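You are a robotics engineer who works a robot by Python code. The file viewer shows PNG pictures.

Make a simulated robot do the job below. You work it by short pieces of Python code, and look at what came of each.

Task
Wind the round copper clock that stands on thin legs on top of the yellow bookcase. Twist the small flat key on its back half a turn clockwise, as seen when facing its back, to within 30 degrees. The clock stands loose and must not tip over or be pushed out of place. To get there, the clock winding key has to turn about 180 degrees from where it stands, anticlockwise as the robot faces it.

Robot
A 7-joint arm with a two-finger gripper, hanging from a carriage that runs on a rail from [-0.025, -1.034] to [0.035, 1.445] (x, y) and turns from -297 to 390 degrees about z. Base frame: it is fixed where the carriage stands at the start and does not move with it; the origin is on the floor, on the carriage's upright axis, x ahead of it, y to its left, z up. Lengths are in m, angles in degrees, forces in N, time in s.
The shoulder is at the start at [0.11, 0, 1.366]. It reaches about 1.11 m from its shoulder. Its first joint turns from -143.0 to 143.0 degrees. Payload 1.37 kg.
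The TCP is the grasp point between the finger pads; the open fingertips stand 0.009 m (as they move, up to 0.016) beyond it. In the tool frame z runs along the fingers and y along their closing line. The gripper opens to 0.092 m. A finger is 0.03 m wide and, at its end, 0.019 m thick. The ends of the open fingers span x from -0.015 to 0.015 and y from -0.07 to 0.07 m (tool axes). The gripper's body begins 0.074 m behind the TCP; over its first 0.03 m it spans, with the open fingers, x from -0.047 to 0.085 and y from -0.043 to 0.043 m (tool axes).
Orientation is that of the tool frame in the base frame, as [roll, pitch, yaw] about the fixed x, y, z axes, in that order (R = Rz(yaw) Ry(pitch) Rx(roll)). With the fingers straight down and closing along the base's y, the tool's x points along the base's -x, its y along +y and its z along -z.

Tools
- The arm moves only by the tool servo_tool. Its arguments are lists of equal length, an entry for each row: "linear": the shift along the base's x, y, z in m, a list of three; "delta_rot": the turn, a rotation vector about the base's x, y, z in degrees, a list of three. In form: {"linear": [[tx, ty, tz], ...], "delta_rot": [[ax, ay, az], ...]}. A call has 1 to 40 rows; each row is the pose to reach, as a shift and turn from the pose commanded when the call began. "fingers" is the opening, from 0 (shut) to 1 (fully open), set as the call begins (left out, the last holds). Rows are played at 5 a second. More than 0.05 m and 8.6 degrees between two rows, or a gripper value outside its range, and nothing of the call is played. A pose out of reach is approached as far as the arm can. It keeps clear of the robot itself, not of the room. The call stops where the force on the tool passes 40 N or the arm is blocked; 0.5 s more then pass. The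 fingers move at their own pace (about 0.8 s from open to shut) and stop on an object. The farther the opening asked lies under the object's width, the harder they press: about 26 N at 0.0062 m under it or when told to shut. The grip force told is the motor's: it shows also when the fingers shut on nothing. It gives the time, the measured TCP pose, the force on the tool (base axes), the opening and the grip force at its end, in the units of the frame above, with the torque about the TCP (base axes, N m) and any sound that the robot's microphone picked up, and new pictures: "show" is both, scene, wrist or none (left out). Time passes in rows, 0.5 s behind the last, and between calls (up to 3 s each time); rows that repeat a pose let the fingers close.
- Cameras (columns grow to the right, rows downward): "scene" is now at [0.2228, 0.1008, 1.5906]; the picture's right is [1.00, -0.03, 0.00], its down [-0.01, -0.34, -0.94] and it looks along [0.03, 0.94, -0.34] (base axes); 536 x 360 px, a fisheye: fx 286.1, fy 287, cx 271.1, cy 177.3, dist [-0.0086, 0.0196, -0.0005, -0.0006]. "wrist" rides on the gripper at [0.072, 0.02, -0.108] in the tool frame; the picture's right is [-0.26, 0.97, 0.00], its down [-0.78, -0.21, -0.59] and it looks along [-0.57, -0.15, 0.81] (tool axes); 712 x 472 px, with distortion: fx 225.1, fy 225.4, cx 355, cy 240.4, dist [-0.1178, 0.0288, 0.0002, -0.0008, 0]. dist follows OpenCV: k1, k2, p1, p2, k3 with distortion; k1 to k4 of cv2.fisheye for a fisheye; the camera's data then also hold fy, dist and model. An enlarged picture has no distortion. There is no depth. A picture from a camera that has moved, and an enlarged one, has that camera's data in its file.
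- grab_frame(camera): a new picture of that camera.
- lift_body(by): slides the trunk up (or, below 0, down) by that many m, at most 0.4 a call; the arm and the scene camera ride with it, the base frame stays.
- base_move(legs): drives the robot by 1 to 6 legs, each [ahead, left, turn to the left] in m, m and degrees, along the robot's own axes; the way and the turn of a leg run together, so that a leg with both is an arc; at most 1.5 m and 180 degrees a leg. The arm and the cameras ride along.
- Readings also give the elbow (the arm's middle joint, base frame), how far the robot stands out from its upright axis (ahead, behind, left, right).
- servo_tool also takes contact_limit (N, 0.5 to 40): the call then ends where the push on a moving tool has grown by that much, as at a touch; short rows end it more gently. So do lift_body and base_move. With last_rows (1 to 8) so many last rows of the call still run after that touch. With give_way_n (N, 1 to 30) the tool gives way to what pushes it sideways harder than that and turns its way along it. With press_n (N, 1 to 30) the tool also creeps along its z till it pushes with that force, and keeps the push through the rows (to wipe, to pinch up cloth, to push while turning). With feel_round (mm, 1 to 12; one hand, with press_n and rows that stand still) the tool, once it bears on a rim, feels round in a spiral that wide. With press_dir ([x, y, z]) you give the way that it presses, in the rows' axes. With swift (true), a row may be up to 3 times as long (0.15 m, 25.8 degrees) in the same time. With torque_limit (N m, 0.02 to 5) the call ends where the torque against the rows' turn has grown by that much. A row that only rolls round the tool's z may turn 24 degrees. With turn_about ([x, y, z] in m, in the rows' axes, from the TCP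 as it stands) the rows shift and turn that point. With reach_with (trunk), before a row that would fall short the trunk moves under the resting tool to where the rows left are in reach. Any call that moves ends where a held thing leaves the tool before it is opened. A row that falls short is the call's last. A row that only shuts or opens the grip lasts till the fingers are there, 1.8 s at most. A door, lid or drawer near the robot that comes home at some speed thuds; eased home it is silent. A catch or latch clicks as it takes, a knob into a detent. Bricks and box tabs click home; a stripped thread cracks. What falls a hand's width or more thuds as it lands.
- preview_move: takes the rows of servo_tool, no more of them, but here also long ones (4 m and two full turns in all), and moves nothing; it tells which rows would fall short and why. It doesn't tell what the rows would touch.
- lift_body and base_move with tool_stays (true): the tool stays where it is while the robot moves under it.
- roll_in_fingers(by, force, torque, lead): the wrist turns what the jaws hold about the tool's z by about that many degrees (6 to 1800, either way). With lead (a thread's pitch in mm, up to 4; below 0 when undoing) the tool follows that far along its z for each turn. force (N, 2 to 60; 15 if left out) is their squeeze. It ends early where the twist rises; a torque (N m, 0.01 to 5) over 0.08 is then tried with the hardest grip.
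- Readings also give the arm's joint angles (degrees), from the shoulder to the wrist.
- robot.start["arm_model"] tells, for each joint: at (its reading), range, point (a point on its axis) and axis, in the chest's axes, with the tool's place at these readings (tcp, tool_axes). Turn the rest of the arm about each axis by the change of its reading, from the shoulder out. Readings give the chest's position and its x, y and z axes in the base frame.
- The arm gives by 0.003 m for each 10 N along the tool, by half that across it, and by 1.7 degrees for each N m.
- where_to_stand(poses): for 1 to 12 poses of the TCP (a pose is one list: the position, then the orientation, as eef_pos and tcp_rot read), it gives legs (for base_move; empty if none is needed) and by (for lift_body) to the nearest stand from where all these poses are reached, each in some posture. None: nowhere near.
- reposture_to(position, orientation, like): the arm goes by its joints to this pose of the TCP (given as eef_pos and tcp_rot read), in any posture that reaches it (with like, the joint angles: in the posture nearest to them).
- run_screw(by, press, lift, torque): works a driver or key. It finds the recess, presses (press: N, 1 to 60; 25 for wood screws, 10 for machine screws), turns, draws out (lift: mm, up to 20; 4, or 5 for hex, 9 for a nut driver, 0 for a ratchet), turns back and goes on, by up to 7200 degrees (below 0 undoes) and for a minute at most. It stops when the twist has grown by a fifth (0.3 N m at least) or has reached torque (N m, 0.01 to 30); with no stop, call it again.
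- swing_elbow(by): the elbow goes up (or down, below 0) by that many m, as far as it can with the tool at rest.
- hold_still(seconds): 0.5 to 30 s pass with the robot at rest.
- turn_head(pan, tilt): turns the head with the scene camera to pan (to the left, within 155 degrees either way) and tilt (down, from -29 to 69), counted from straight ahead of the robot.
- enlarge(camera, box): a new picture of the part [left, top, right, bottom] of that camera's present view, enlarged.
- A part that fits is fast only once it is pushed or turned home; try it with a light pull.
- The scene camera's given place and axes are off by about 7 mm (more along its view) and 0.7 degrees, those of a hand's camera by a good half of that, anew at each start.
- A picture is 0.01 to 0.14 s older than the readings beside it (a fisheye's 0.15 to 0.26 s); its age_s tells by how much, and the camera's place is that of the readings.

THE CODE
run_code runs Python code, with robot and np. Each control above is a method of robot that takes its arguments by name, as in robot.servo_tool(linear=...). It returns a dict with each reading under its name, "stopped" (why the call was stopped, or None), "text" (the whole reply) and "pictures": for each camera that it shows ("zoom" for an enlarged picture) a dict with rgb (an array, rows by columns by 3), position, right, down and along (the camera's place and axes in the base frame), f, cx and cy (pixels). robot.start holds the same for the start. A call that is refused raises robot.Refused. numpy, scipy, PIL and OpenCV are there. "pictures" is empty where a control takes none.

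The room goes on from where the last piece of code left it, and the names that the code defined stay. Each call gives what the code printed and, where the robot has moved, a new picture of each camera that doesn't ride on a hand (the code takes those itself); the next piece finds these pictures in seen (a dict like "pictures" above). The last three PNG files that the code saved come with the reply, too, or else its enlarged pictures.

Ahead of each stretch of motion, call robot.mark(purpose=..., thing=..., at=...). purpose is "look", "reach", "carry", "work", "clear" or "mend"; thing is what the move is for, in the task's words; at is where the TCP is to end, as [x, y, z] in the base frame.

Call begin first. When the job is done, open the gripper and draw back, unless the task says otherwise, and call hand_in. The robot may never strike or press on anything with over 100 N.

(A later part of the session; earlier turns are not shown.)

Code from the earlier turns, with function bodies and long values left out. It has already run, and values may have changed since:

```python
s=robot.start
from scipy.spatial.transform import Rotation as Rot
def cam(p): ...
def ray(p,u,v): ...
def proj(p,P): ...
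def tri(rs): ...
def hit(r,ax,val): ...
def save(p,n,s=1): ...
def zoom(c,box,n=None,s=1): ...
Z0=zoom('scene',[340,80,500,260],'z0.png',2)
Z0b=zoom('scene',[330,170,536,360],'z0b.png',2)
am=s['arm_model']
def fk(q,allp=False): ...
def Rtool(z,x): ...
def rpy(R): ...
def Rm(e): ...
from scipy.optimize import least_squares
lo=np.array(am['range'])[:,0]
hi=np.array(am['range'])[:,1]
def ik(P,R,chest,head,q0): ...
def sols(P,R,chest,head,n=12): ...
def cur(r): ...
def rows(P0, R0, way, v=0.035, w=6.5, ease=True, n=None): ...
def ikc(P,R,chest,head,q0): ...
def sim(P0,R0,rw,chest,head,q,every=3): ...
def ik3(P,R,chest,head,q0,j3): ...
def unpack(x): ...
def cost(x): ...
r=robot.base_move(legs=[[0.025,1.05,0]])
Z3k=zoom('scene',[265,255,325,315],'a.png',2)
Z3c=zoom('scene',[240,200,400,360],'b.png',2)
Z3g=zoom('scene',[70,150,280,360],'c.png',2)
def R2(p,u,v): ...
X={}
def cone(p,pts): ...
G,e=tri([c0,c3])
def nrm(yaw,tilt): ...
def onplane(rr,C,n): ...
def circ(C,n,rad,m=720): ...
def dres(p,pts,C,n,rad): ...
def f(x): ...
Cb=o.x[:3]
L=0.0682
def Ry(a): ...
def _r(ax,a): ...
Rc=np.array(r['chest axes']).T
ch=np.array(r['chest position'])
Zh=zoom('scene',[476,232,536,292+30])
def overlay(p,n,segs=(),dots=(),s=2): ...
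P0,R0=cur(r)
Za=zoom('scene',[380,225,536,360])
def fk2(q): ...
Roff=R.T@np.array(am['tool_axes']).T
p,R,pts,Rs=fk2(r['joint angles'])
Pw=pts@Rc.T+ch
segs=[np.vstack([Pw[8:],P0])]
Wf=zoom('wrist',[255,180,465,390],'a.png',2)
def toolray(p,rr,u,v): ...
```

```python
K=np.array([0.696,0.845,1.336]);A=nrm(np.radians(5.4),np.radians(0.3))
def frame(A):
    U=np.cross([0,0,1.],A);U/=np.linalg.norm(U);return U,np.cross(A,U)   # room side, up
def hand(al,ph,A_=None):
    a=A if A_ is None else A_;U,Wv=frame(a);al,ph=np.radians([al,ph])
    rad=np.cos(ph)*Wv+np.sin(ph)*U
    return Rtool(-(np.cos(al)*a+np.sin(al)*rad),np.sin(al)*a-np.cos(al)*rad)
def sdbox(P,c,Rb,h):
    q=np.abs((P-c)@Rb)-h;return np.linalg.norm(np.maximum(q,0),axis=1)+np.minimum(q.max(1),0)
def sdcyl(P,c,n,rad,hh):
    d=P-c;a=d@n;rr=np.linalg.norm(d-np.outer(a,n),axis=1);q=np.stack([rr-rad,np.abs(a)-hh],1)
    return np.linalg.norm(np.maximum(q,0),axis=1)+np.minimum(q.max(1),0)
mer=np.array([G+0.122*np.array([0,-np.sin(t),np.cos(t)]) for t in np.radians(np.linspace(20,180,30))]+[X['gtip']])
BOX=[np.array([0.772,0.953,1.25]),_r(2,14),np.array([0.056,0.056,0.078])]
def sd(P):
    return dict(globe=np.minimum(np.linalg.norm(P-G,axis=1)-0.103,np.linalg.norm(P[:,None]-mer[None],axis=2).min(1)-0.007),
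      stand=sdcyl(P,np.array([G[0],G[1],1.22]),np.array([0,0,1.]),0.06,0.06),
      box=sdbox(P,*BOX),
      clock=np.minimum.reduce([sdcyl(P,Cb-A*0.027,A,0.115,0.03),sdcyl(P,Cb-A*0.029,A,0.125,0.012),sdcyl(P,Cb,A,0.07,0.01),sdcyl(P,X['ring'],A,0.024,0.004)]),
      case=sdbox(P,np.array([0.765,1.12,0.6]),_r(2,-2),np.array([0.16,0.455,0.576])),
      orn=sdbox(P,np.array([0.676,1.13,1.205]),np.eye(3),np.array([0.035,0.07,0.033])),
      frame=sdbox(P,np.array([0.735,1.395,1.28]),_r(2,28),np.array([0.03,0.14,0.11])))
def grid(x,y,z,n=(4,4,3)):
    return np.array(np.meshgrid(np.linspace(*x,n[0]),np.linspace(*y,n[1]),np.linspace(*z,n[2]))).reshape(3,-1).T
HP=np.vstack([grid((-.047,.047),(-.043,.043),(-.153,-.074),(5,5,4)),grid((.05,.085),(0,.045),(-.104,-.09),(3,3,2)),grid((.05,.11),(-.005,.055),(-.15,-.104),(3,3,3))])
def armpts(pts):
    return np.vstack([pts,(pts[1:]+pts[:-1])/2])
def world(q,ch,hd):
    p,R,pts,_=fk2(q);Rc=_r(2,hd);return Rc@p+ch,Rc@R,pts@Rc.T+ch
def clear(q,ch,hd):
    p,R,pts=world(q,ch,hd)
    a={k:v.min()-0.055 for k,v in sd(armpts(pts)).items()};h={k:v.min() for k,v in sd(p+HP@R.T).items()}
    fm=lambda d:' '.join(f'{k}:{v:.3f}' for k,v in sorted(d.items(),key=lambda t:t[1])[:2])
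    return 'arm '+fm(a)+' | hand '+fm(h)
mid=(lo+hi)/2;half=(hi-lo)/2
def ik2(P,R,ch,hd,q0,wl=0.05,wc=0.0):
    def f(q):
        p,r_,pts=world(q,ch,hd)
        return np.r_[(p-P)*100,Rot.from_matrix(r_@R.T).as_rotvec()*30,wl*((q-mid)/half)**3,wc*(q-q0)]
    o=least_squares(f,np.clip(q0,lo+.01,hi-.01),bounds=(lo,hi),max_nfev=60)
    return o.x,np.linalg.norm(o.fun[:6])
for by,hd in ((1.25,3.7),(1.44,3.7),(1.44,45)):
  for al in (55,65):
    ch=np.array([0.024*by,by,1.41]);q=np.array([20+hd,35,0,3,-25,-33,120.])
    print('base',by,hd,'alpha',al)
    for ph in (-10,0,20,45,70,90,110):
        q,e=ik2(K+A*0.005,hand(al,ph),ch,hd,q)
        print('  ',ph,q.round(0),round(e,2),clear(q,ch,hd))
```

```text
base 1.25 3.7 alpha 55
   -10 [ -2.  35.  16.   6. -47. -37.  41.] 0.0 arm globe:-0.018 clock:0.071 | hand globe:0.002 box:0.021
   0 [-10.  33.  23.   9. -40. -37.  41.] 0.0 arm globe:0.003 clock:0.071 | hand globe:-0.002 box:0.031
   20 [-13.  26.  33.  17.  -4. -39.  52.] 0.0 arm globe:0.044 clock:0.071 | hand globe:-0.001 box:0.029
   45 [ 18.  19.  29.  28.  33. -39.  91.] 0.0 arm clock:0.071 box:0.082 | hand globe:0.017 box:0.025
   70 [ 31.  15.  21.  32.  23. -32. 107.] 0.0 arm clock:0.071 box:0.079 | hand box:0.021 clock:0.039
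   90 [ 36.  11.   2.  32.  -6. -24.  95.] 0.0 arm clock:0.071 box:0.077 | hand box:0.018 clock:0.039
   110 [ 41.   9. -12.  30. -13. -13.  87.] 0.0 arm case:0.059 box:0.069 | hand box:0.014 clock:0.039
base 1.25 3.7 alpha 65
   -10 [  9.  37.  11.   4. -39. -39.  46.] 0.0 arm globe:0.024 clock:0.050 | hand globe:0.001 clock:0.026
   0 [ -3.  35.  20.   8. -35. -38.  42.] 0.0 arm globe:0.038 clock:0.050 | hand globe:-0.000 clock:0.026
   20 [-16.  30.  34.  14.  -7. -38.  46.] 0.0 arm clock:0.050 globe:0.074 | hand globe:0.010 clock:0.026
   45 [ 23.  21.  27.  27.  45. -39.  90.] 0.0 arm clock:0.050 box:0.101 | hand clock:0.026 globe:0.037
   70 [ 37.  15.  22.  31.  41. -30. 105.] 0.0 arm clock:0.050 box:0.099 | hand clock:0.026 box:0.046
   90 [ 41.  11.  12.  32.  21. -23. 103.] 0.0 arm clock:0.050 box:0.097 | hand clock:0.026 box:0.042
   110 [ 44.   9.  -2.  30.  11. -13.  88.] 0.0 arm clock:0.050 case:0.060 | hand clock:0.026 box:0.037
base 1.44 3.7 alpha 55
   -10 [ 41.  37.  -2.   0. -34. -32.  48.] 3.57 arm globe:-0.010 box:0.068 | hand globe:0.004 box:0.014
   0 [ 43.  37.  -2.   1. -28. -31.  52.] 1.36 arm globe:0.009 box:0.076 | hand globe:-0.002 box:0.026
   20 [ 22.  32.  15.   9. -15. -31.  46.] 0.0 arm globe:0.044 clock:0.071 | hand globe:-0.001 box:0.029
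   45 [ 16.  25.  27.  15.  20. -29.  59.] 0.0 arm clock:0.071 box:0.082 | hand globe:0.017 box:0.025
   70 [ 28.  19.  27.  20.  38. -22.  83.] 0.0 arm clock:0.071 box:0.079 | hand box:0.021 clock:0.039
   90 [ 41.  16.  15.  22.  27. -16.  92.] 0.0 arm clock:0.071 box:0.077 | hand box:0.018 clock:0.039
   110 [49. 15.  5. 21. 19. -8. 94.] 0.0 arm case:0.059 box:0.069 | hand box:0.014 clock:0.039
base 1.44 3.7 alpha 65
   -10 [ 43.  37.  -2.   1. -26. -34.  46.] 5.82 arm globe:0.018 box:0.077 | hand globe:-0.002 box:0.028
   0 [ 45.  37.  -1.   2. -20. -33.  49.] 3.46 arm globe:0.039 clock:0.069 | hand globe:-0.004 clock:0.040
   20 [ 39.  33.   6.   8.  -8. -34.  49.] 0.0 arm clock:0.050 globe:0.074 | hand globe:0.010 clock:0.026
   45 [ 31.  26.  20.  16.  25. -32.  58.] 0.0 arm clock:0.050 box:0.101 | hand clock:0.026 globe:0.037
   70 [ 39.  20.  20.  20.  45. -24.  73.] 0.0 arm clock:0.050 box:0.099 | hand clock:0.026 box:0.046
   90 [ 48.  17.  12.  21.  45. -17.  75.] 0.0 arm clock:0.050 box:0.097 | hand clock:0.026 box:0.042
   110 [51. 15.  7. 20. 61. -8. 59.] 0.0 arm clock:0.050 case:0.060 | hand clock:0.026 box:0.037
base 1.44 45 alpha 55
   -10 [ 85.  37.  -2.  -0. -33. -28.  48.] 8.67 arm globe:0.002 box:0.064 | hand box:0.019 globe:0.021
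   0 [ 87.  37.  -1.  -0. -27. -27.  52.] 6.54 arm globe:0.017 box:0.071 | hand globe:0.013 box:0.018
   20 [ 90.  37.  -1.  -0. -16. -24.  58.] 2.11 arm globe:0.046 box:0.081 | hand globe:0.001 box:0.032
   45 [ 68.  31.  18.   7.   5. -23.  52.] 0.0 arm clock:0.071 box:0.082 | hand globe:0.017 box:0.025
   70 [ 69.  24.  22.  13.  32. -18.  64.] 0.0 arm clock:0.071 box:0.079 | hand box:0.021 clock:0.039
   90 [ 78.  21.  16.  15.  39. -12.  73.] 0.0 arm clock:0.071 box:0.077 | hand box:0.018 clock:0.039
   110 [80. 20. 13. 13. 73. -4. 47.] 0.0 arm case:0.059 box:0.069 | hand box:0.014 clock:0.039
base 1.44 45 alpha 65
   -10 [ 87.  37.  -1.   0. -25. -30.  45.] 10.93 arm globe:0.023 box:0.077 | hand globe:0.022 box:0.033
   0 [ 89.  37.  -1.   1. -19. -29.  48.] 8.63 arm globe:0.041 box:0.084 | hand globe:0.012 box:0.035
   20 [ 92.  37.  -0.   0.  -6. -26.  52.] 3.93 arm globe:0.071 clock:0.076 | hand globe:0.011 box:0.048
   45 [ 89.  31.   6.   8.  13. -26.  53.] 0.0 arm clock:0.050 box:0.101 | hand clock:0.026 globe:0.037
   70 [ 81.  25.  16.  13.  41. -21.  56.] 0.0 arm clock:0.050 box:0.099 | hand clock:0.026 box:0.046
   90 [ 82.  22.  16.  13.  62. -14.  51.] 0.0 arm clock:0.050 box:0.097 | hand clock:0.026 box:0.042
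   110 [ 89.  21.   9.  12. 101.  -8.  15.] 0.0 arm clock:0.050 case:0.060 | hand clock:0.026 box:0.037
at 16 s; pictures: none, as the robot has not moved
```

```python
cp=np.array([0.072,0.02,-0.108]);cr=np.array([-0.26,0.97,0]);cd=np.array([-0.78,-0.21,-0.59]);ca=np.array([-0.57,-0.15,0.81])
CB=np.array([cp+a*cr+b*cd-c*ca for a in(-.017,0,.017) for b in(-.013,0,.013) for c in(0,.014,.028)])
def cbedges():
    c=lambda a,b,d: cp+a*.017*cr+b*.013*cd-d*.028*ca
    sq=((1,1),(1,-1),(-1,-1),(-1,1),(1,1))
    return [[c(a,b,d) for a,b in sq] for d in (0,1)]+[[c(a,b,0),c(a,b,1)] for a,b in sq]
overlay(Zh,'a.png',[P0+np.array(e)@R0.T for e in cbedges()])
Ps,Rs_=cur(s);overlay(Z0b,'b.png',[Ps+np.array(e)@Rs_.T for e in cbedges()])
HP=np.vstack([grid((-.047,.04),(-.043,.043),(-.153,-.074),(5,5,4)),CB])
def hand(al,ph,A_=None):
    a=A if A_ is None else A_;U,Wv=frame(a);al,ph=np.radians([al,ph])
    rad=np.cos(ph)*Wv+np.sin(ph)*U
    return Rtool(-(np.cos(al)*a+np.sin(al)*rad),-np.sin(al)*a+np.cos(al)*rad)
for by,hd in ((1.3,0),(1.36,0)):
  for al in (58,62):
    ch=np.array([0.024*by,by,1.41]);q=np.array([20+hd,35,0,3,-25,-33,-130.])
    print('base',by,hd,'alpha',al)
    for ph,bk in ((0,0.04),(0,0),(20,0.04),(45,0),(90,0),(110,0),(110,0.04)):
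        R=hand(al,ph);q,e=ik2(K+A*0.005-R[:,2]*bk,R,ch,hd,q)
        print('  ',ph,bk,q.round(0),round(e,2),clear(q,ch,hd))
```

```text
base 1.3 0 alpha 58
   0 0.04 [  -3.   35.   17.    8.  -41.  -37. -139.] 0.0 arm globe:0.022 clock:0.093 | hand globe:0.025 clock:0.064
   0 0 [  -3.   34.   19.    8.  -37.  -36. -139.] 0.0 arm globe:0.014 clock:0.064 | hand clock:0.024 globe:0.041
   20 0.04 [ -16.   30.   32.   15.  -13.  -38. -136.] 0.0 arm globe:0.054 clock:0.093 | hand globe:0.047 clock:0.064
   45 0 [ 18.  20.  26.  26.  32. -38. -96.] 0.0 arm clock:0.065 box:0.088 | hand clock:0.024 box:0.054
   90 0 [ 33.  12.  17.  30.  18. -22. -69.] 0.0 arm clock:0.064 box:0.083 | hand clock:0.024 box:0.052
   110 0 [ 31.  10.  14.  28.  -2. -12. -52.] 0.0 arm case:0.059 clock:0.064 | hand clock:0.024 box:0.036
   110 0.04 [ 33.   8.  14.  31.  -3. -14. -49.] 0.0 arm case:0.059 orn:0.080 | hand box:0.059 clock:0.063
base 1.3 0 alpha 62
   0 0.04 [   2.   36.   15.    7.  -38.  -38. -138.] 0.0 arm globe:0.038 clock:0.085 | hand globe:0.037 clock:0.055
   0 0 [   1.   35.   17.    7.  -35.  -37. -138.] 0.0 arm globe:0.028 clock:0.056 | hand clock:0.017 globe:0.045
   20 0.04 [ -14.   31.   31.   14.  -12.  -38. -137.] 0.0 arm globe:0.066 clock:0.085 | hand clock:0.056 globe:0.059
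   45 0 [ 20.  21.  26.  26.  37. -38. -97.] 0.0 arm clock:0.056 box:0.095 | hand clock:0.017 box:0.060
   90 0 [ 36.  12.  18.  30.  25. -21. -72.] 0.0 arm clock:0.056 box:0.091 | hand clock:0.017 box:0.058
   110 0 [ 33.  10.  15.  28.   7. -11. -58.] 0.0 arm clock:0.056 case:0.060 | hand clock:0.017 box:0.041
   110 0.04 [ 36.   8.  15.  30.   6. -12. -54.] 0.0 arm case:0.060 clock:0.085 | hand clock:0.056 box:0.066
base 1.36 0 alpha 58
   0 0.04 [  15.   36.    9.    6.  -36.  -37. -136.] 0.0 arm globe:0.023 clock:0.093 | hand globe:0.025 clock:0.064
   0 0 [  15.   35.   10.    6.  -33.  -36. -136.] 0.0 arm globe:0.017 clock:0.064 | hand clock:0.024 globe:0.041
   20 0.04 [  -4.   31.   26.   13.  -14.  -37. -137.] 0.0 arm globe:0.054 clock:0.093 | hand globe:0.047 clock:0.064
   45 0 [  21.   22.   24.   23.   26.  -35. -106.] 0.0 arm clock:0.065 box:0.088 | hand clock:0.024 box:0.054
   90 0 [ 36.  13.  16.  27.  23. -19. -77.] 0.0 arm clock:0.064 box:0.083 | hand clock:0.024 box:0.052
   110 0 [ 34.  11.  14.  25.   8. -10. -61.] 0.0 arm case:0.059 clock:0.064 | hand clock:0.024 box:0.036
   110 0.04 [ 37.   9.  15.  28.   6. -11. -56.] 0.0 arm case:0.059 orn:0.080 | hand box:0.059 clock:0.063
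base 1.36 0 alpha 62
   0 0.04 [  24.   37.    4.    5.  -30.  -38. -133.] 0.0 arm globe:0.038 clock:0.085 | hand globe:0.037 clock:0.055
   0 0 [  22.   35.    7.    5.  -29.  -37. -134.] 0.0 arm globe:0.032 clock:0.056 | hand clock:0.017 globe:0.045
   20 0.04 [  -1.   32.   25.   13.  -13.  -37. -138.] 0.0 arm globe:0.066 clock:0.085 | hand clock:0.056 globe:0.059
   45 0 [  22.   22.   24.   22.   31.  -36. -107.] 0.0 arm clock:0.056 box:0.095 | hand clock:0.017 box:0.060
   90 0 [ 38.  14.  17.  27.  31. -19. -81.] 0.0 arm clock:0.056 box:0.091 | hand clock:0.017 box:0.058
   110 0 [ 36.  12.  14.  25.  21.  -9. -71.] 0.0 arm clock:0.056 case:0.060 | hand clock:0.017 box:0.041
   110 0.04 [ 39.   9.  15.  27.  18. -10. -65.] 0.0 arm case:0.060 clock:0.085 | hand clock:0.056 box:0.066
at 16 s; pictures: a.png, b.png
```

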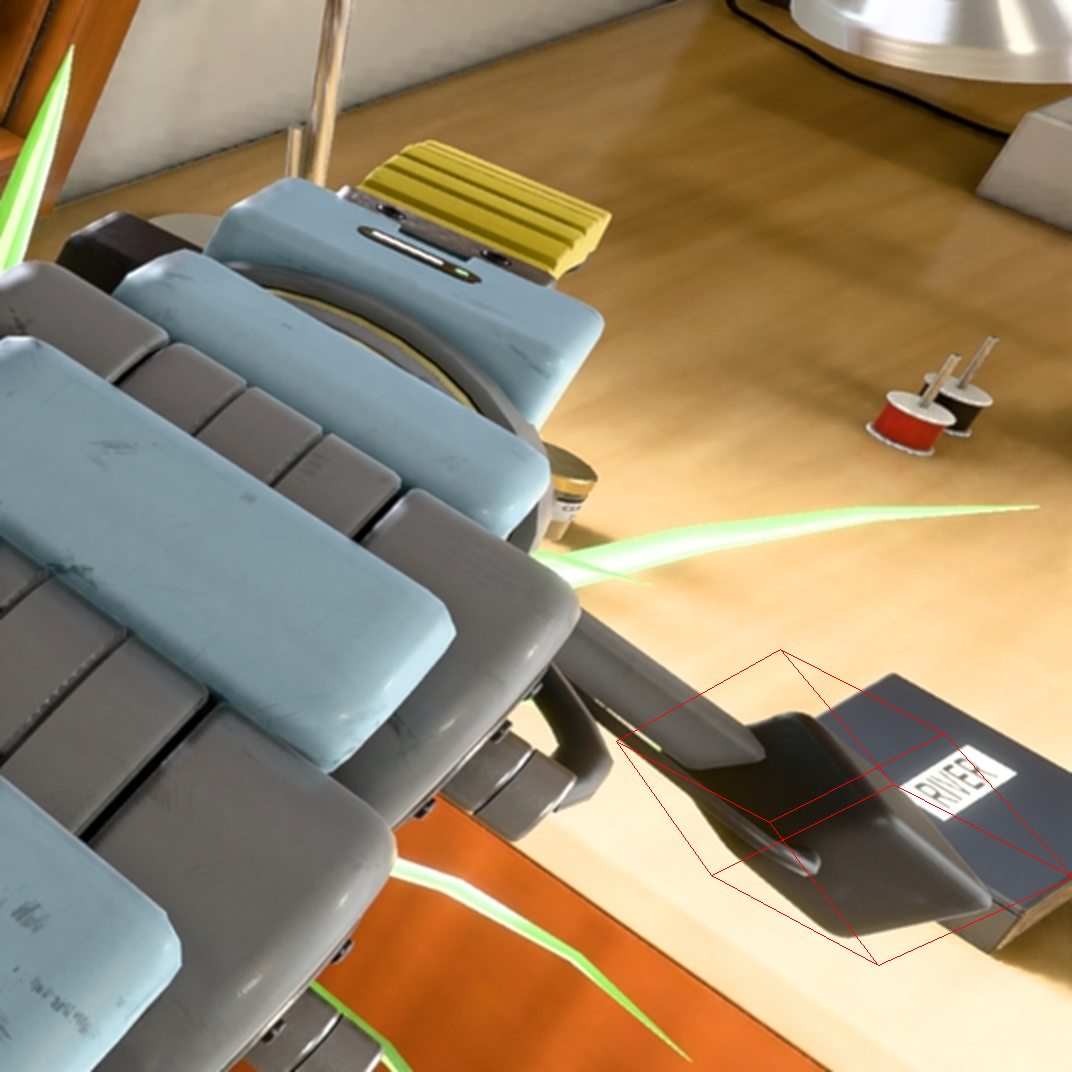

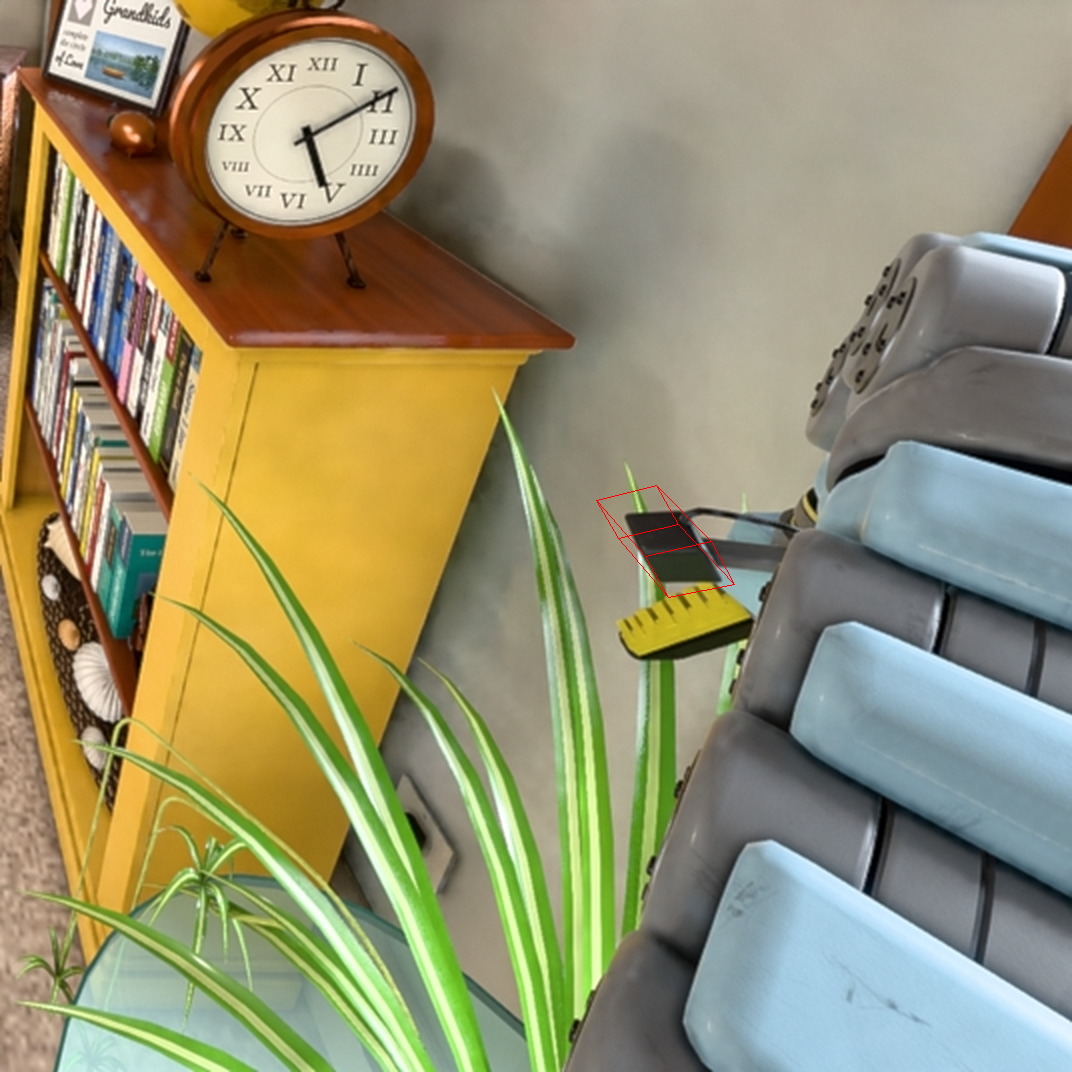

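```python
robot.mark(purpose='reach',thing='clock winding key',at=[0.445,0.665,1.39])
r=robot.base_move(legs=[[0.015,0.266,-3.7]])
print(r['text'])
S4=robot.grab_frame(camera='scene')['pictures']['scene']
u,v=proj(S4,K)[0];print(u,v)
Z4k=zoom('scene',[int(u)-30,int(v)-30,int(u)+30,int(v)+30],'a.png',2)
Z4c=zoom('scene',[int(u)-90,int(v)-75,int(u)+70,int(v)+85],'b.png',2)
Z4g=zoom('scene',[170,140,390,360],'c.png',2)
```

```text
t: 18.5
eef_pos: [0.4455, 0.6651, 1.3925]
tcp_rot: [-101.2, 1.2, -174.3]
force: [1.7, 0.9, 0.2]
moment: [-0.02, -0.01, -0.02]
opening: 0.0375
grip_force: 2.7
joint angles: [69.9, 17.3, -29.2, 26.7, -67.2, -23.4, -96.5]
elbow: [0.4323, 1.0629, 1.2741]
trunk travel left (down, up): [-0.567, 0.014]
robot x, y, heading: [0.0325, 1.3047, 0.2]
stands out: [0.469, 0.14, 0.1, 0.666]
chest position: [0.0316, 1.3048, 1.4092]
chest axes: [[1.0, 0.0012, 0.0], [-0.0012, 1.0, 0.0], [0.0, 0.0, 1.0]]
head pan, tilt: [-25.0, 22.0]
373.2565518944488 251.23378856448946
at 18 s; pictures: scene, a.png, b.png, c.png
```

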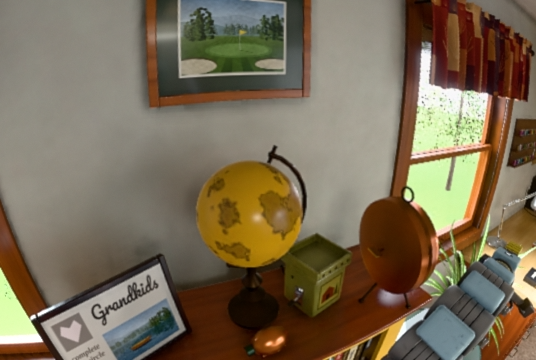

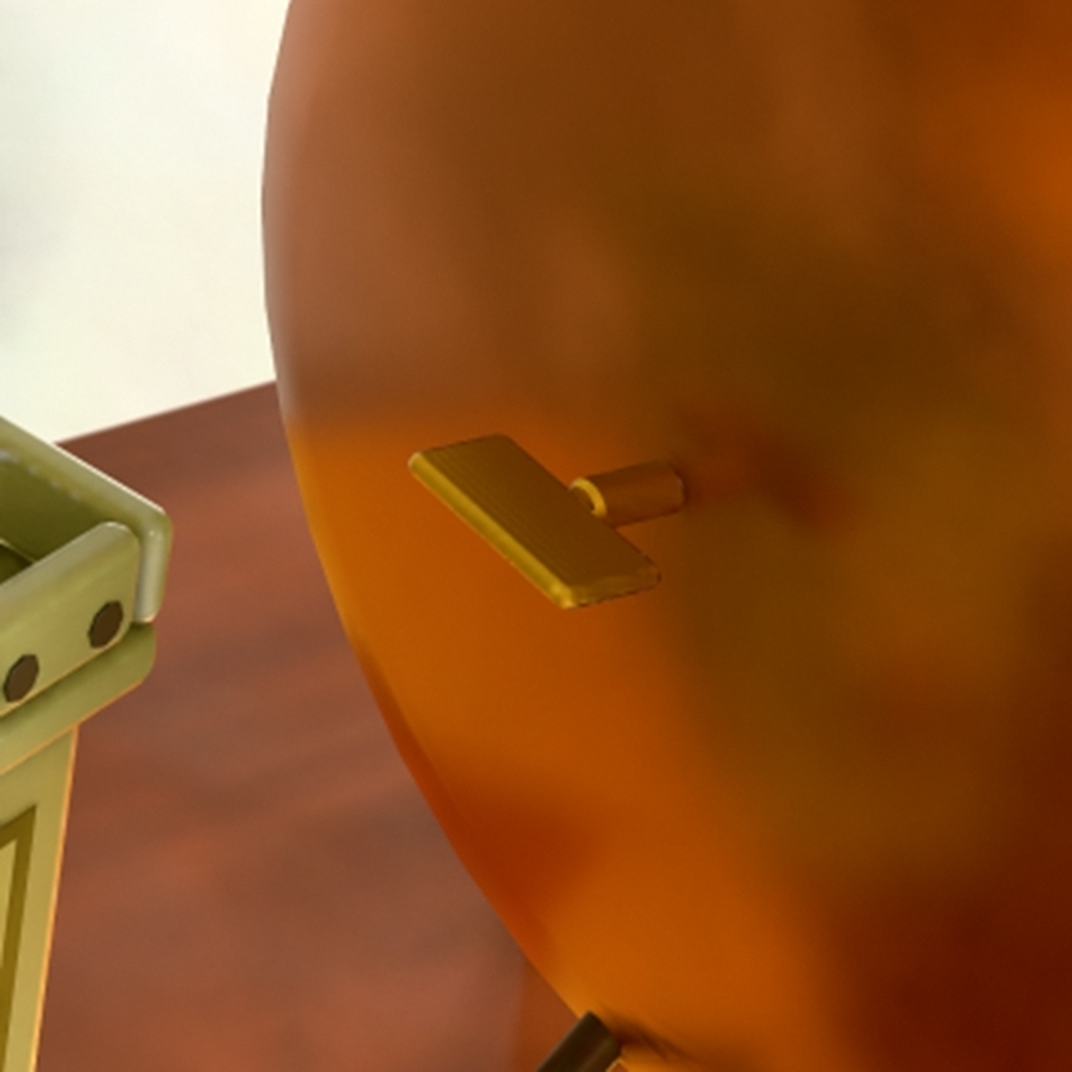

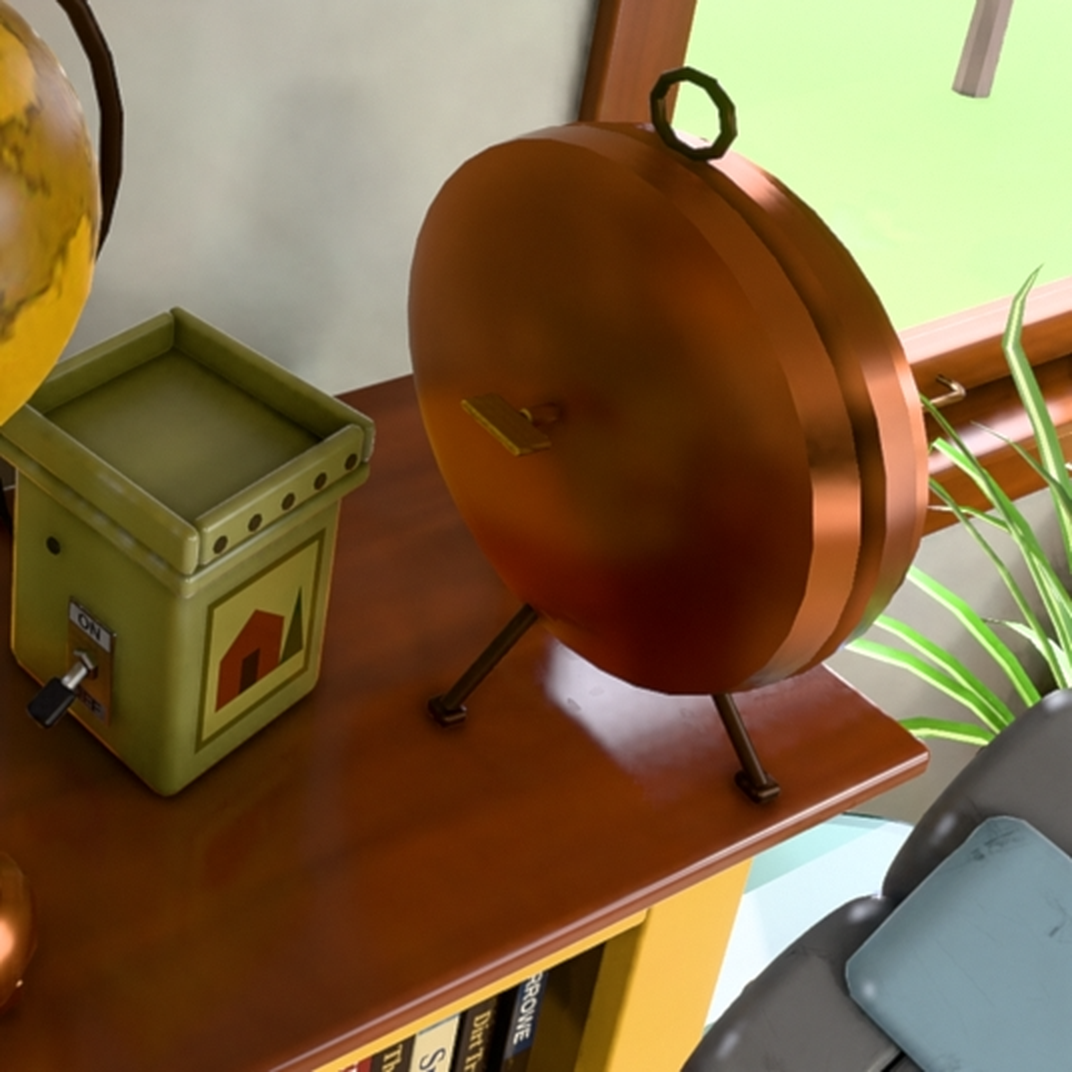

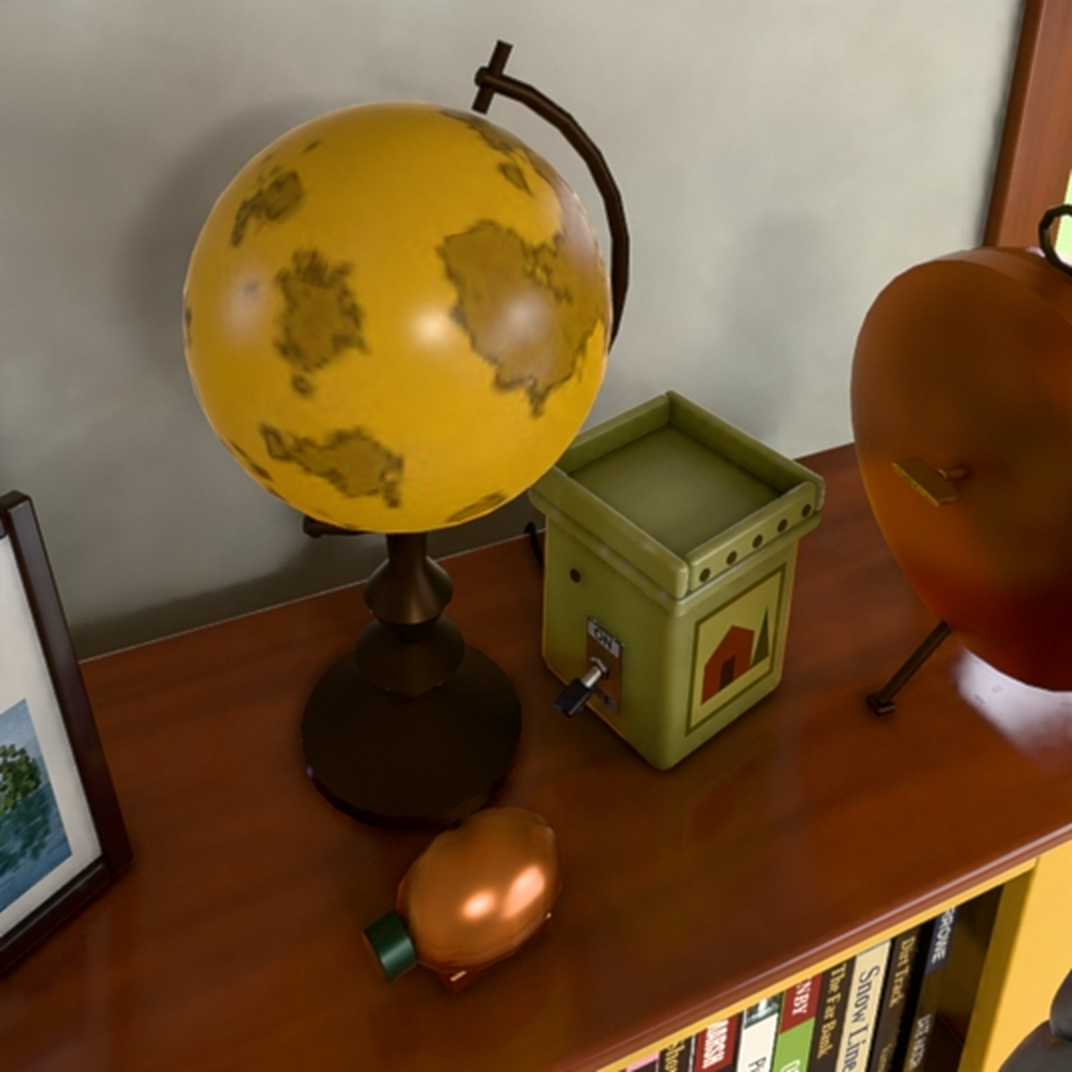

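```python
obs=dict(
 corner=[(Z0,347,938),(Z3c,864,884),(Z4c,926,755)],
 footL=[(Z0,302,837),(Z3c,633,918),(Z4c,758,786)],
 footB=[(Z0,362,762),(Z3c,293,793),(Z4c,447,709)],
 ring=[(Z0,510,355),(Z3c,521,111),(Z4c,694,114)],
 gtip=[(Z0,449,145),(Z3g,599,62),(Z4g,505,43)],
 gjoint=[(Z0,438,167),(Z3g,588,101),(Z4g,490,80)],
 ka=[(Z3k,355,426),(Z4k,411,461)],kb=[(Z3k,475,402),(Z4k,503,439)],kc=[(Z3k,570,601),(Z4k,660,578)],kd=[(Z3k,445,629),(Z4k,566,604)],
 stem1=[(Z3k,533,495),(Z4k,590,502)],stem0=[(Z3k,642,476),(Z4k,668,486)],
 dot1=[(Z3g,842,625),(Z4g,705,575)],dot5=[(Z3g,988,553),(Z4g,806,511)],
 tFL=[(Z3g,815,612),(Z4g,685,560)],tFR=[(Z3g,1010,518),(Z4g,822,479)],tBR=[(Z3g,908,410),(Z4g,671,393)])
def R2c(p,u,v,x):
    o,d=R2(p,u,v);B=np.stack([p['right'],p['down'],p['along']],1)
    return o+B@x[:3],B@Rot.from_rotvec(x[3:6]).as_matrix()@B.T@d
def fb(x):
    res=[x[:3]/0.005,x[3:6]/np.radians(0.5)]
    for k,ob in obs.items():
        rs=[R2c(*a,x) for a in ob];P,_=tri(rs)
        for o_,d in rs: res.append(np.cross(P-o_,d)/0.0008)
    return np.concatenate(res)
xs=least_squares(fb,np.zeros(6),x_scale=0.01).x;print(xs[:3],np.degrees(xs[3:]))
Y={}
for k,ob in obs.items():
    Y[k],e=tri([R2c(*a,xs) for a in ob]);print(k,*tri([R2(*a) for a in ob]),'|',Y[k],e)
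wv=(Y['kc']+Y['kd']-Y['ka']-Y['kb'])/2;dv=(Y['ka']+Y['kd']-Y['kb']-Y['kc'])/2
print('width',wv,np.linalg.norm(wv),'theta',np.degrees(np.arctan2(np.hypot(*wv[:2]),wv[2])),'depth',dv,'centre',(Y['ka']+Y['kb']+Y['kc']+Y['kd'])/4)
```

```text
[ 0.0007  0.0018 -0.0046] [ 0.3229 -0.4487 -0.4823]
corner [0.5901 0.6685 1.1747] [0.0018, 0.0006, 0.0022] | [0.5901 0.6705 1.1799] [0.0007, 0.0003, 0.0005]
footL [0.6069 0.7578 1.1823] [0.0023, 0.0009, 0.0024] | [0.6057 0.7601 1.1878] [0.0002, 0.0004, 0.0001]
footB [0.6928 0.8501 1.1826] [0.0019, 0.0013, 0.002] | [0.69   0.8534 1.1888] [0.0006, 0.001, 0.0004]
ring [0.6857 0.7795 1.4692] [0.0004, 0.0019, 0.002] | [0.6836 0.7847 1.4742] [0.0003, 0.0003, 0.0004]
gtip [0.7916 1.0474 1.5752] [0.0037, 0.0033, 0.0014] | [0.785  1.0532 1.58  ] [0.0004, 0.0005, 0.0001]
gjoint [0.7911 1.0547 1.559 ] [0.0028, 0.0026, 0.0008] | [0.7843 1.0604 1.564 ] [0.0005, 0.0006, 0.0007]
ka [0.7077 0.8538 1.3412] [0.0016, 0.0016] | [0.7093 0.8548 1.3422] [0.0004, 0.0004]
kb [0.7054 0.8377 1.3418] [0.0017, 0.0017] | [0.7072 0.8386 1.3428] [0.0005, 0.0004]
kc [0.6711 0.8411 1.3413] [0.0015, 0.0015] | [0.6726 0.8417 1.3423] [0.0004, 0.0003]
kd [0.6734 0.8568 1.3404] [0.0015, 0.0015] | [0.6745 0.8576 1.3414] [0.0003, 0.0003]
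stem1 [0.6876 0.8381 1.3423] [0.0015, 0.0015] | [0.6893 0.8388 1.3434] [0.0004, 0.0003]
stem0 [0.6867 0.8231 1.341 ] [0.0015, 0.0015] | [0.6887 0.8236 1.342 ] [0.0004, 0.0004]
dot1 [0.698  0.9803 1.3217] [0.0015, 0.0015] | [0.6973 0.9822 1.3228] [0.0002, 0.0002]
dot5 [0.7162 0.9024 1.3206] [0.0015, 0.0015] | [0.717  0.9039 1.3217] [0.0003, 0.0003]
tFL [0.6996 0.9917 1.3333] [0.0011, 0.0011] | [0.6987 0.9938 1.3344] [0.0004, 0.0003]
tFR [0.7224 0.8881 1.3328] [0.0017, 0.0017] | [0.7234 0.8896 1.3339] [0.0005, 0.0004]
tBR [0.8284 0.9145 1.3314] [0.0017, 0.0017] | [0.8298 0.9172 1.3326] [0.0005, 0.0005]
width [-0.0347  0.003  -0.0006] 0.03482739038560482 theta 91.06274512728639 depth [ 0.002   0.0161 -0.0007] centre [0.6909 0.8482 1.3422]
at 18 s; pictures: none, as the robot has not moved
```

```python
def conec(p,pts):
    D=np.array([R2c(p,*a,xs)[1] for a in pts]);n=np.linalg.lstsq(D,np.ones(len(D)),rcond=None)[0]
    return (R2c(p,0,0,xs)[0],n/np.linalg.norm(n)),np.arccos(1/np.linalg.norm(n))
cs=[conec(Z0,[(242,320),(395,181),(531,290),(300,424),(280,232),(490,212)]),conec(Z3g,[(239,370),(510,119),(745,320),(480,579),(300,515),(680,490),(320,195)]),conec(Z4g,[(183,320),(400,102),(611,310),(400,533),(245,470),(548,470),(245,165)])]
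G,e=tri([c[0] for c in cs]);print(G,e,[np.linalg.norm(G-c[0][0])*np.sin(c[1]) for c in cs])
print('meridian',[hit(R2c(Z3g,*a,xs),0,0.785) for a in((690,148),(770,250),(783,340),(740,435))],[hit(R2c(Z0,*a,xs),1,y) for a,y in(((470,270),0.99),)])
mer=np.array([np.array([0.783,G[1],G[2]])+0.124*np.array([0,-np.sin(t),np.cos(t)]) for t in np.radians(np.linspace(20,180,30))]+[Y['gtip']])
BOX=[np.array([0.764,0.955,1.257]),_r(2,13.5),np.array([0.057,0.056,0.079])]
K=np.array([0.6905,0.848,1.342]);A=nrm(np.radians(5.4),0);Cb=K-A*0.034
ch=np.array(r['chest position']);hd=np.degrees(np.arctan2(r['chest axes'][0][1],r['chest axes'][0][0]));q0=np.array(r['joint angles'])
P0,R0=cur(r)
FP=grid((-.015,.015),(-.05,.05),(-.06,.012),(2,4,4))
def chk(rw,r,every=2,fing=True):
    P0,R0=cur(r);q=np.array(r['joint angles']);ch=np.array(r['chest position']);n=len(rw['linear'])
    for i,(l,d) in enumerate(zip(rw['linear'],rw['delta_rot'])):
        P=P0+l;R=Rot.from_rotvec(d,degrees=True).as_matrix()@R0
        q,e=ik2(P,R,ch,hd,q,0.05,0.002)
        if i%every==0 or i==n-1:
            f=min((v.min(),k) for k,v in sd(P+FP@R.T).items())
            print(i,P.round(3),q.round(0),round(e,2),clear(q,ch,hd),f'| fing {f[1]}:{f[0]:.3f}')
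    print(robot.preview_move(**rw)['text'])
Ra=hand(55,55);Pa=K+A*0.012-Ra[:,2]*0.075
Rb=hand(61,0);Pb=K+A*0.007-Rb[:,2]*0.035
print(Pa,Pb)
w1=([0.53,0.815,1.40],hand(35,62))
rw=rows(P0,R0,[w1,(Pa,Ra),(K+A*0.008-hand(60,25)[:,2]*0.055,hand(60,25)),(Pb,Rb)],v=0.025,w=6)
chk(rw,r)
```

```text
[0.7869 1.1061 1.4525] [0.0005, 0.0003, 0.0003] [np.float64(0.10097552941742541), np.float64(0.1009316006377625), np.float64(0.1001502996756053)]
meridian [array([0.785 , 1.0212, 1.5361]), array([0.785 , 0.9909, 1.4781]), array([0.785 , 0.9891, 1.4266]), array([0.785 , 1.0152, 1.3752])] [array([0.7795, 0.99  , 1.4986])]
[0.6456 0.9075 1.3772] [0.6928 0.8719 1.3726]
0 [0.448 0.673 1.394] [  66.   17.  -27.   28.  -64.  -24. -100.] 0.0 arm clock:0.089 case:0.136 | hand clock:0.079 case:0.218 | fing clock:0.112
2 [0.465 0.713 1.397] [  58.   17.  -24.   31.  -60.  -27. -113.] 0.0 arm clock:0.096 case:0.124 | hand clock:0.072 case:0.216 | fing clock:0.098
4 [0.488 0.756 1.399] [  50.   17.  -22.   33.  -58.  -29. -125.] 0.0 arm clock:0.107 case:0.113 | hand clock:0.071 case:0.213 | fing clock:0.070
6 [0.514 0.795 1.4  ] [  44.   17.  -21.   34.  -58.  -31. -136.] 0.0 arm case:0.104 clock:0.116 | hand clock:0.080 box:0.204 | fing clock:0.036
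8 [0.544 0.831 1.399] [  40.   18.  -21.   34.  -60.  -33. -142.] 0.0 arm case:0.097 orn:0.113 | hand clock:0.098 box:0.176 | fing clock:0.019
10 [0.587 0.87  1.39 ] [  36.   19.  -23.   34.  -65.  -33. -143.] 0.0 arm case:0.094 orn:0.105 | hand clock:0.105 globe:0.135 | fing clock:0.024
12 [0.627 0.9   1.38 ] [  35.   19.  -25.   33.  -66.  -34. -141.] 0.0 arm case:0.095 orn:0.105 | hand globe:0.093 box:0.102 | fing clock:0.051
14 [0.65  0.907 1.378] [  39.   20.  -26.   31.  -64.  -36. -140.] 0.0 arm globe:0.092 case:0.101 | hand globe:0.074 box:0.090 | fing box:0.059
16 [0.662 0.899 1.381] [  48.   23.  -28.   27.  -65.  -39. -137.] 0.0 arm globe:0.076 orn:0.116 | hand globe:0.063 clock:0.088 | fing box:0.052
18 [0.671 0.888 1.385] [  64.   25.  -36.   21.  -63.  -39. -130.] 2.07 arm globe:0.061 clock:0.105 | hand globe:0.053 clock:0.075 | fing clock:0.043
20 [0.68  0.881 1.384] [ 89.  37. -36.  11.  -8. -39. -99.] 0.68 arm globe:0.053 clock:0.092 | hand globe:0.046 clock:0.062 | fing clock:0.037
22 [0.689 0.875 1.377] [  75.   37.  -29.    8.  -12.  -39. -107.] 3.09 arm globe:0.035 clock:0.072 | hand globe:0.037 clock:0.039 | fing box:0.030
24 [0.693 0.872 1.373] [  60.   37.  -21.    5.  -18.  -39. -114.] 3.78 arm globe:0.018 clock:0.064 | hand globe:0.018 clock:0.030 | fing box:0.024
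would fall short: row 19, 20, 21, 22, 23, 24, 25 (row 19: joint 3, 6 at its end (1 is at the shoulder); short by 0.006 m and 5.0 degrees; another posture of the arm reaches the last pose; with reach_with the robot looks for a place from which the rows are in reach)
at 18 s; pictures: scene
```

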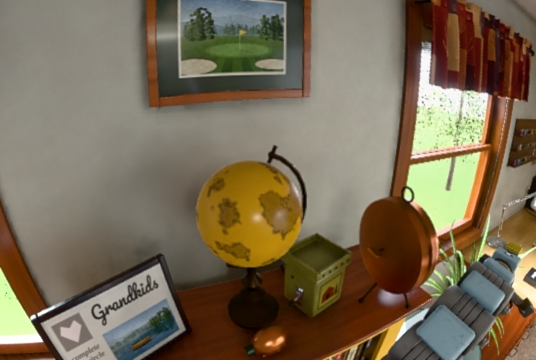

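```python
def ikj(P,R,q0,j3,free=False):
    def f(q):
        p,r_,pts=world(q,ch,hd)
        return np.r_[(p-P)*100,Rot.from_matrix(r_@R.T).as_rotvec()*30,0.3*(q[2]-j3)]
    o=least_squares(f,q0,max_nfev=80)
    return o.x,np.linalg.norm(o.fun)
qs=np.array([20,35,0,3,-25,-33,-130.])
for ph in (0,15,30,45,60,75,90,110):
    R=hand(61,ph);P=K+A*0.007
    print('phi',ph)
    qs,_=ikj(P,R,qs,24);q=qs
    for j3 in (32,24,16,8,0,-10,-20,-30):
        q,e=ikj(P,R,q,j3)
        ok=e<0.01 and (q>=lo).all() and (q<=hi).all()
        print('   ',q.round(0),ok,world(q,ch,hd)[2][8].round(2),clear(q,ch,hd) if ok and j3 in(24,8) else '')
```

```text
phi 0
    [ -15.   45.   28.   -3.  -60.  -28. -127.] False [0.53 1.15 1.55] 
    [  -9.   43.   24.   -2.  -53.  -30. -129.] False [0.54 1.14 1.54] 
    [   7.   47.   16.  -11.  -51.  -27. -112.] False [0.52 1.11 1.6 ] 
    [  18.   47.    8.  -13.  -40.  -26. -109.] False [0.52 1.1  1.61] 
    [  29.   47.   -0.  -14.  -27.  -26. -109.] False [0.52 1.1  1.61] 
    [  42.   47.  -10.  -13.  -11.  -26. -111.] False [0.52 1.1  1.61] 
    [  57.   47.  -20.   -9.    3.  -29. -110.] False [0.51 1.09 1.58] 
    [  73.   43.  -28.    0.    3.  -35. -106.] False [0.48 1.06 1.53] 
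phi 15
    [ -21.   37.   32.    8.  -31.  -32. -139.] True [0.53 1.16 1.47] 
    [  -2.   30.   24.   15.  -14.  -40. -136.] False [0.54 1.12 1.41] 
    [  10.   28.   16.   18.  -15.  -42. -134.] False [0.54 1.1  1.39] 
    [  20.   28.    8.   19.  -21.  -44. -134.] False [0.54 1.09 1.39] 
    [  29.   27.   -0.   20.  -28.  -44. -134.] False [0.54 1.09 1.38] 
    [  40.   28.  -10.   19.  -36.  -44. -133.] False [0.54 1.08 1.39] 
    [  54.   28.  -20.   18.  -40.  -43. -128.] False [0.52 1.08 1.39] 
    [  72.   31.  -30.   14.  -31.  -41. -115.] False [0.48 1.06 1.42] 
phi 30
    [  -0.   25.   32.   20.   19.  -40. -118.] False [0.47 1.07 1.36] 
    [  11.   24.   24.   22.   15.  -42. -116.] False [0.48 1.06 1.35] 
    [  19.   24.   16.   24.    6.  -43. -118.] False [0.49 1.05 1.35] 
    [  26.   24.    8.   24.   -5.  -44. -121.] False [0.5  1.06 1.34] 
    [  33.   24.   -0.   25.  -18.  -43. -126.] False [0.51 1.07 1.34] 
    [  41.   24.  -10.   24.  -32.  -43. -129.] False [0.52 1.08 1.35] 
    [  51.   24.  -20.   23.  -42.  -41. -130.] False [0.51 1.09 1.35] 
    [  64.   25.  -30.   20.  -48.  -39. -126.] False [0.49 1.1  1.36] 
phi 45
    [ 14.  21.  32.  25.  43. -37. -96.] True [0.4  1.02 1.32] 
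    [ 22.  21.  24.  26.  34. -39. -97.] True [0.42 1.02 1.31] arm clock:0.059 box:0.089 | hand clock:0.018 box:0.054
    [  28.   21.   16.   27.   22.  -40. -101.] False [0.44 1.02 1.3 ] 
    [  33.   21.    8.   28.    9.  -41. -108.] False [0.46 1.03 1.3 ] 
    [  37.   21.   -0.   28.   -6.  -41. -115.] False [0.48 1.06 1.29] 
    [  42.   21.  -10.   28.  -24.  -40. -124.] False [0.49 1.08 1.3 ] 
    [  49.   21.  -20.   27.  -39.  -38. -129.] True [0.5  1.11 1.31] 
    [  58.   21.  -30.   25.  -50.  -36. -130.] True [0.49 1.12 1.32] 
phi 60
    [ 24.  18.  32.  28.  50. -31. -81.] True [0.35 1.   1.29] 
    [ 30.  18.  24.  29.  40. -33. -84.] True [0.37 1.   1.27] arm clock:0.059 box:0.088 | hand clock:0.018 box:0.054
    [ 34.  18.  16.  30.  29. -35. -90.] True [0.39 1.01 1.26] 
    [ 38.  18.   8.  30.  16. -36. -97.] True [0.42 1.02 1.25] arm clock:0.059 box:0.088 | hand clock:0.018 box:0.054
    [  40.   18.    0.   30.    2.  -37. -106.] True [0.44 1.05 1.24] 
    [  44.   18.  -10.   30.  -16.  -36. -117.] True [0.47 1.09 1.25] 
    [  48.   18.  -20.   29.  -31.  -35. -126.] True [0.48 1.12 1.26] 
    [  55.   18.  -30.   28.  -44.  -32. -132.] True [0.48 1.15 1.28] 
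phi 75
    [ 29.  14.  32.  29.  46. -25. -68.] True [0.32 1.   1.25] 
    [ 33.  15.  24.  30.  38. -27. -74.] True [0.34 1.   1.23] arm clock:0.059 box:0.086 | hand clock:0.018 box:0.053
    [ 37.  15.  16.  31.  28. -29. -81.] True [0.36 1.01 1.21] 
    [ 40.  15.   8.  31.  18. -30. -89.] True [0.39 1.03 1.2 ] arm clock:0.059 box:0.086 | hand clock:0.018 box:0.053
    [ 42.  15.  -0.  31.   7. -31. -99.] True [0.42 1.06 1.19] 
    [  45.   15.  -10.   31.   -7.  -31. -111.] True [0.44 1.09 1.2 ] 
    [  49.   15.  -20.   31.  -21.  -30. -122.] True [0.46 1.13 1.22] 
    [  53.   14.  -30.   30.  -33.  -28. -131.] True [0.47 1.16 1.24] 
phi 90
    [ 29.  11.  32.  29.  34. -18. -55.] True [0.3  1.01 1.21] 
    [ 33.  12.  24.  30.  29. -20. -64.] True [0.32 1.01 1.18] arm clock:0.059 box:0.085 | hand clock:0.018 box:0.052
    [ 37.  12.  16.  31.  23. -22. -73.] True [0.35 1.02 1.16] 
    [ 40.  12.   8.  31.  16. -23. -83.] True [0.37 1.04 1.15] arm clock:0.059 box:0.085 | hand clock:0.018 box:0.052
    [ 43.  12.  -0.  31.   9. -24. -93.] True [0.4  1.07 1.14] 
    [  46.   12.  -10.   31.   -0.  -24. -106.] True [0.42 1.1  1.15] 
    [  50.   12.  -20.   31.  -10.  -23. -119.] True [0.44 1.14 1.17] 
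    [  54.   11.  -30.   30.  -18.  -22. -131.] True [0.45 1.17 1.2 ] 
phi 110
    [ 22.   8.  32.  27.   0. -11. -21.] True [0.3  1.03 1.15] 
    [ 28.   9.  24.  28.   3. -11. -38.] True [0.32 1.03 1.13] arm clock:0.059 case:0.067 | hand clock:0.018 box:0.036
    [ 33.  10.  16.  28.   6. -12. -54.] True [0.34 1.05 1.11] 
    [ 37.  10.   8.  29.   7. -12. -70.] True [0.36 1.07 1.1 ] arm clock:0.059 case:0.067 | hand clock:0.018 box:0.036
    [ 41.  10.  -0.  29.   8. -13. -85.] True [0.39 1.09 1.09] 
    [  47.   10.  -10.   29.    9.  -13. -103.] True [0.41 1.12 1.1 ] 
    [  52.    9.  -20.   28.    9.  -14. -121.] True [0.43 1.15 1.12] 
    [  59.    8.  -30.   27.    8.  -14. -139.] True [0.44 1.18 1.15]
at 18 s; pictures: none, as the robot has not moved
```

```python
def marg(q): return min(((hi-q)*[1,3,2,4,1,3,1]).min(),((q-lo)*[1,3,2,4,1,3,1]).min())
for al in (40,45,50,54):
    print('alpha',al)
    qq={j3:np.array([42-0.35*j3,12,j3,30,5+0.8*j3,-24,-93+1.2*j3]) for j3 in (-25,-12,0,12,25)}
    for ph in (125,115,90,60,45,35,25,15,10,0):
        R=hand(al,ph);P=K+A*0.007;o_=[]
        for j3 in qq:
            qq[j3],e=ikj(P,R,qq[j3],j3);o_.append(round(marg(qq[j3])) if e<0.02 else None)
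        print('  ',ph,o_,clear(qq[-12],ch,hd))
```

```text
alpha 40
   125 [22, 45, 43, 44, 22] arm orn:0.007 case:0.013 | hand box:-0.005 case:0.044
   115 [22, 39, 37, 38, 22] arm orn:0.025 box:0.029 | hand box:0.002 clock:0.061
   90 [22, 30, 28, 28, 22] arm box:0.038 case:0.067 | hand box:0.020 clock:0.061
   60 [22, 27, 19, 14, 14] arm box:0.042 case:0.055 | hand box:0.022 globe:0.055
   45 [22, 17, 10, 5, 6] arm globe:0.036 box:0.045 | hand box:0.022 globe:0.042
   35 [20, 12, 6, 2, 3] arm globe:0.020 box:0.046 | hand box:0.022 globe:0.034
   25 [13, 8, 3, 1, 3] arm globe:0.003 box:0.048 | hand box:0.021 globe:0.028
   15 [7, 4, 2, 1, 7] arm globe:-0.017 box:0.049 | hand box:0.021 globe:0.024
   10 [4, 3, 1, 2, 10] arm globe:-0.027 box:0.049 | hand box:0.021 globe:0.023
   0 [-1, 0, 1, 4, 17] arm globe:-0.048 box:0.049 | hand box:0.018 globe:0.022
alpha 45
   125 [22, 44, 42, 43, 22] arm case:0.017 orn:0.020 | hand box:0.001 case:0.043
   115 [22, 37, 36, 36, 22] arm orn:0.037 box:0.040 | hand box:0.009 clock:0.051
   90 [22, 27, 26, 26, 22] arm box:0.050 case:0.079 | hand box:0.028 clock:0.051
   60 [22, 23, 15, 12, 14] arm box:0.054 case:0.064 | hand box:0.030 clock:0.051
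   45 [22, 13, 5, 2, 4] arm globe:0.051 box:0.056 | hand box:0.030 globe:0.050
   35 [15, 7, 1, -2, 0] arm globe:0.034 box:0.057 | hand box:0.029 globe:0.041
   25 [8, 3, -1, -3, 0] arm globe:0.016 box:0.059 | hand box:0.029 globe:0.033
   15 [2, 0, -2, -2, 4] arm globe:-0.004 box:0.059 | hand globe:0.027 box:0.028
   10 [0, -2, -3, -1, 8] arm globe:-0.014 box:0.059 | hand globe:0.025 box:0.028
   0 [-4, -4, -3, 1, 15] arm globe:-0.035 box:0.059 | hand globe:0.023 box:0.025
alpha 50
   125 [22, 44, 42, 43, 22] arm case:0.018 orn:0.035 | hand box:0.007 clock:0.040
   115 [22, 36, 35, 36, 22] arm case:0.048 box:0.051 | hand box:0.016 clock:0.040
   90 [22, 25, 24, 24, 22] arm box:0.061 clock:0.081 | hand box:0.035 clock:0.040
   60 [22, 18, 12, 10, 15] arm box:0.065 case:0.073 | hand box:0.037 clock:0.040
   45 [17, 8, 1, -1, 3] arm globe:0.064 box:0.067 | hand box:0.037 clock:0.040
   35 [10, 2, -3, -6, -2] arm globe:0.049 box:0.068 | hand box:0.037 clock:0.040
   25 [3, -2, -6, -7, -3] arm globe:0.031 box:0.069 | hand box:0.036 clock:0.040
   15 [-2, -5, -7, -6, 2] arm globe:0.011 box:0.069 | hand globe:0.033 box:0.036
   10 [-4, -6, -7, -5, 7] arm globe:0.002 box:0.069 | hand globe:0.031 box:0.035
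   0 [-7, -8, -6, -1, 7] arm globe:-0.019 box:0.068 | hand globe:0.027 box:0.032
alpha 54
   125 [22, 44, 43, 44, 22] arm case:0.021 orn:0.048 | hand box:0.012 clock:0.032
   115 [22, 36, 35, 36, 22] arm case:0.051 box:0.059 | hand box:0.021 clock:0.032
   90 [22, 24, 24, 24, 22] arm box:0.070 clock:0.073 | hand clock:0.032 box:0.041
   60 [22, 14, 9, 10, 16] arm clock:0.073 box:0.074 | hand clock:0.032 box:0.043
   45 [12, 4, -2, -3, 2] arm clock:0.073 globe:0.075 | hand clock:0.032 box:0.043
   35 [6, -2, -7, -8, -4] arm globe:0.060 clock:0.073 | hand clock:0.032 box:0.043
   25 [0, -5, -9, -10, -5] arm globe:0.044 clock:0.073 | hand clock:0.032 box:0.042
   15 [-5, -8, -10, -8, 1] arm globe:0.024 clock:0.073 | hand clock:0.032 globe:0.039
   10 [-7, -9, -10, -7, 6] arm globe:0.015 clock:0.073 | hand clock:0.032 globe:0.036
   0 [-8, -10, -9, -2, -1] arm globe:-0.004 clock:0.073 | hand globe:0.030 clock:0.032
at 18 s; pictures: none, as the robot has not moved
```

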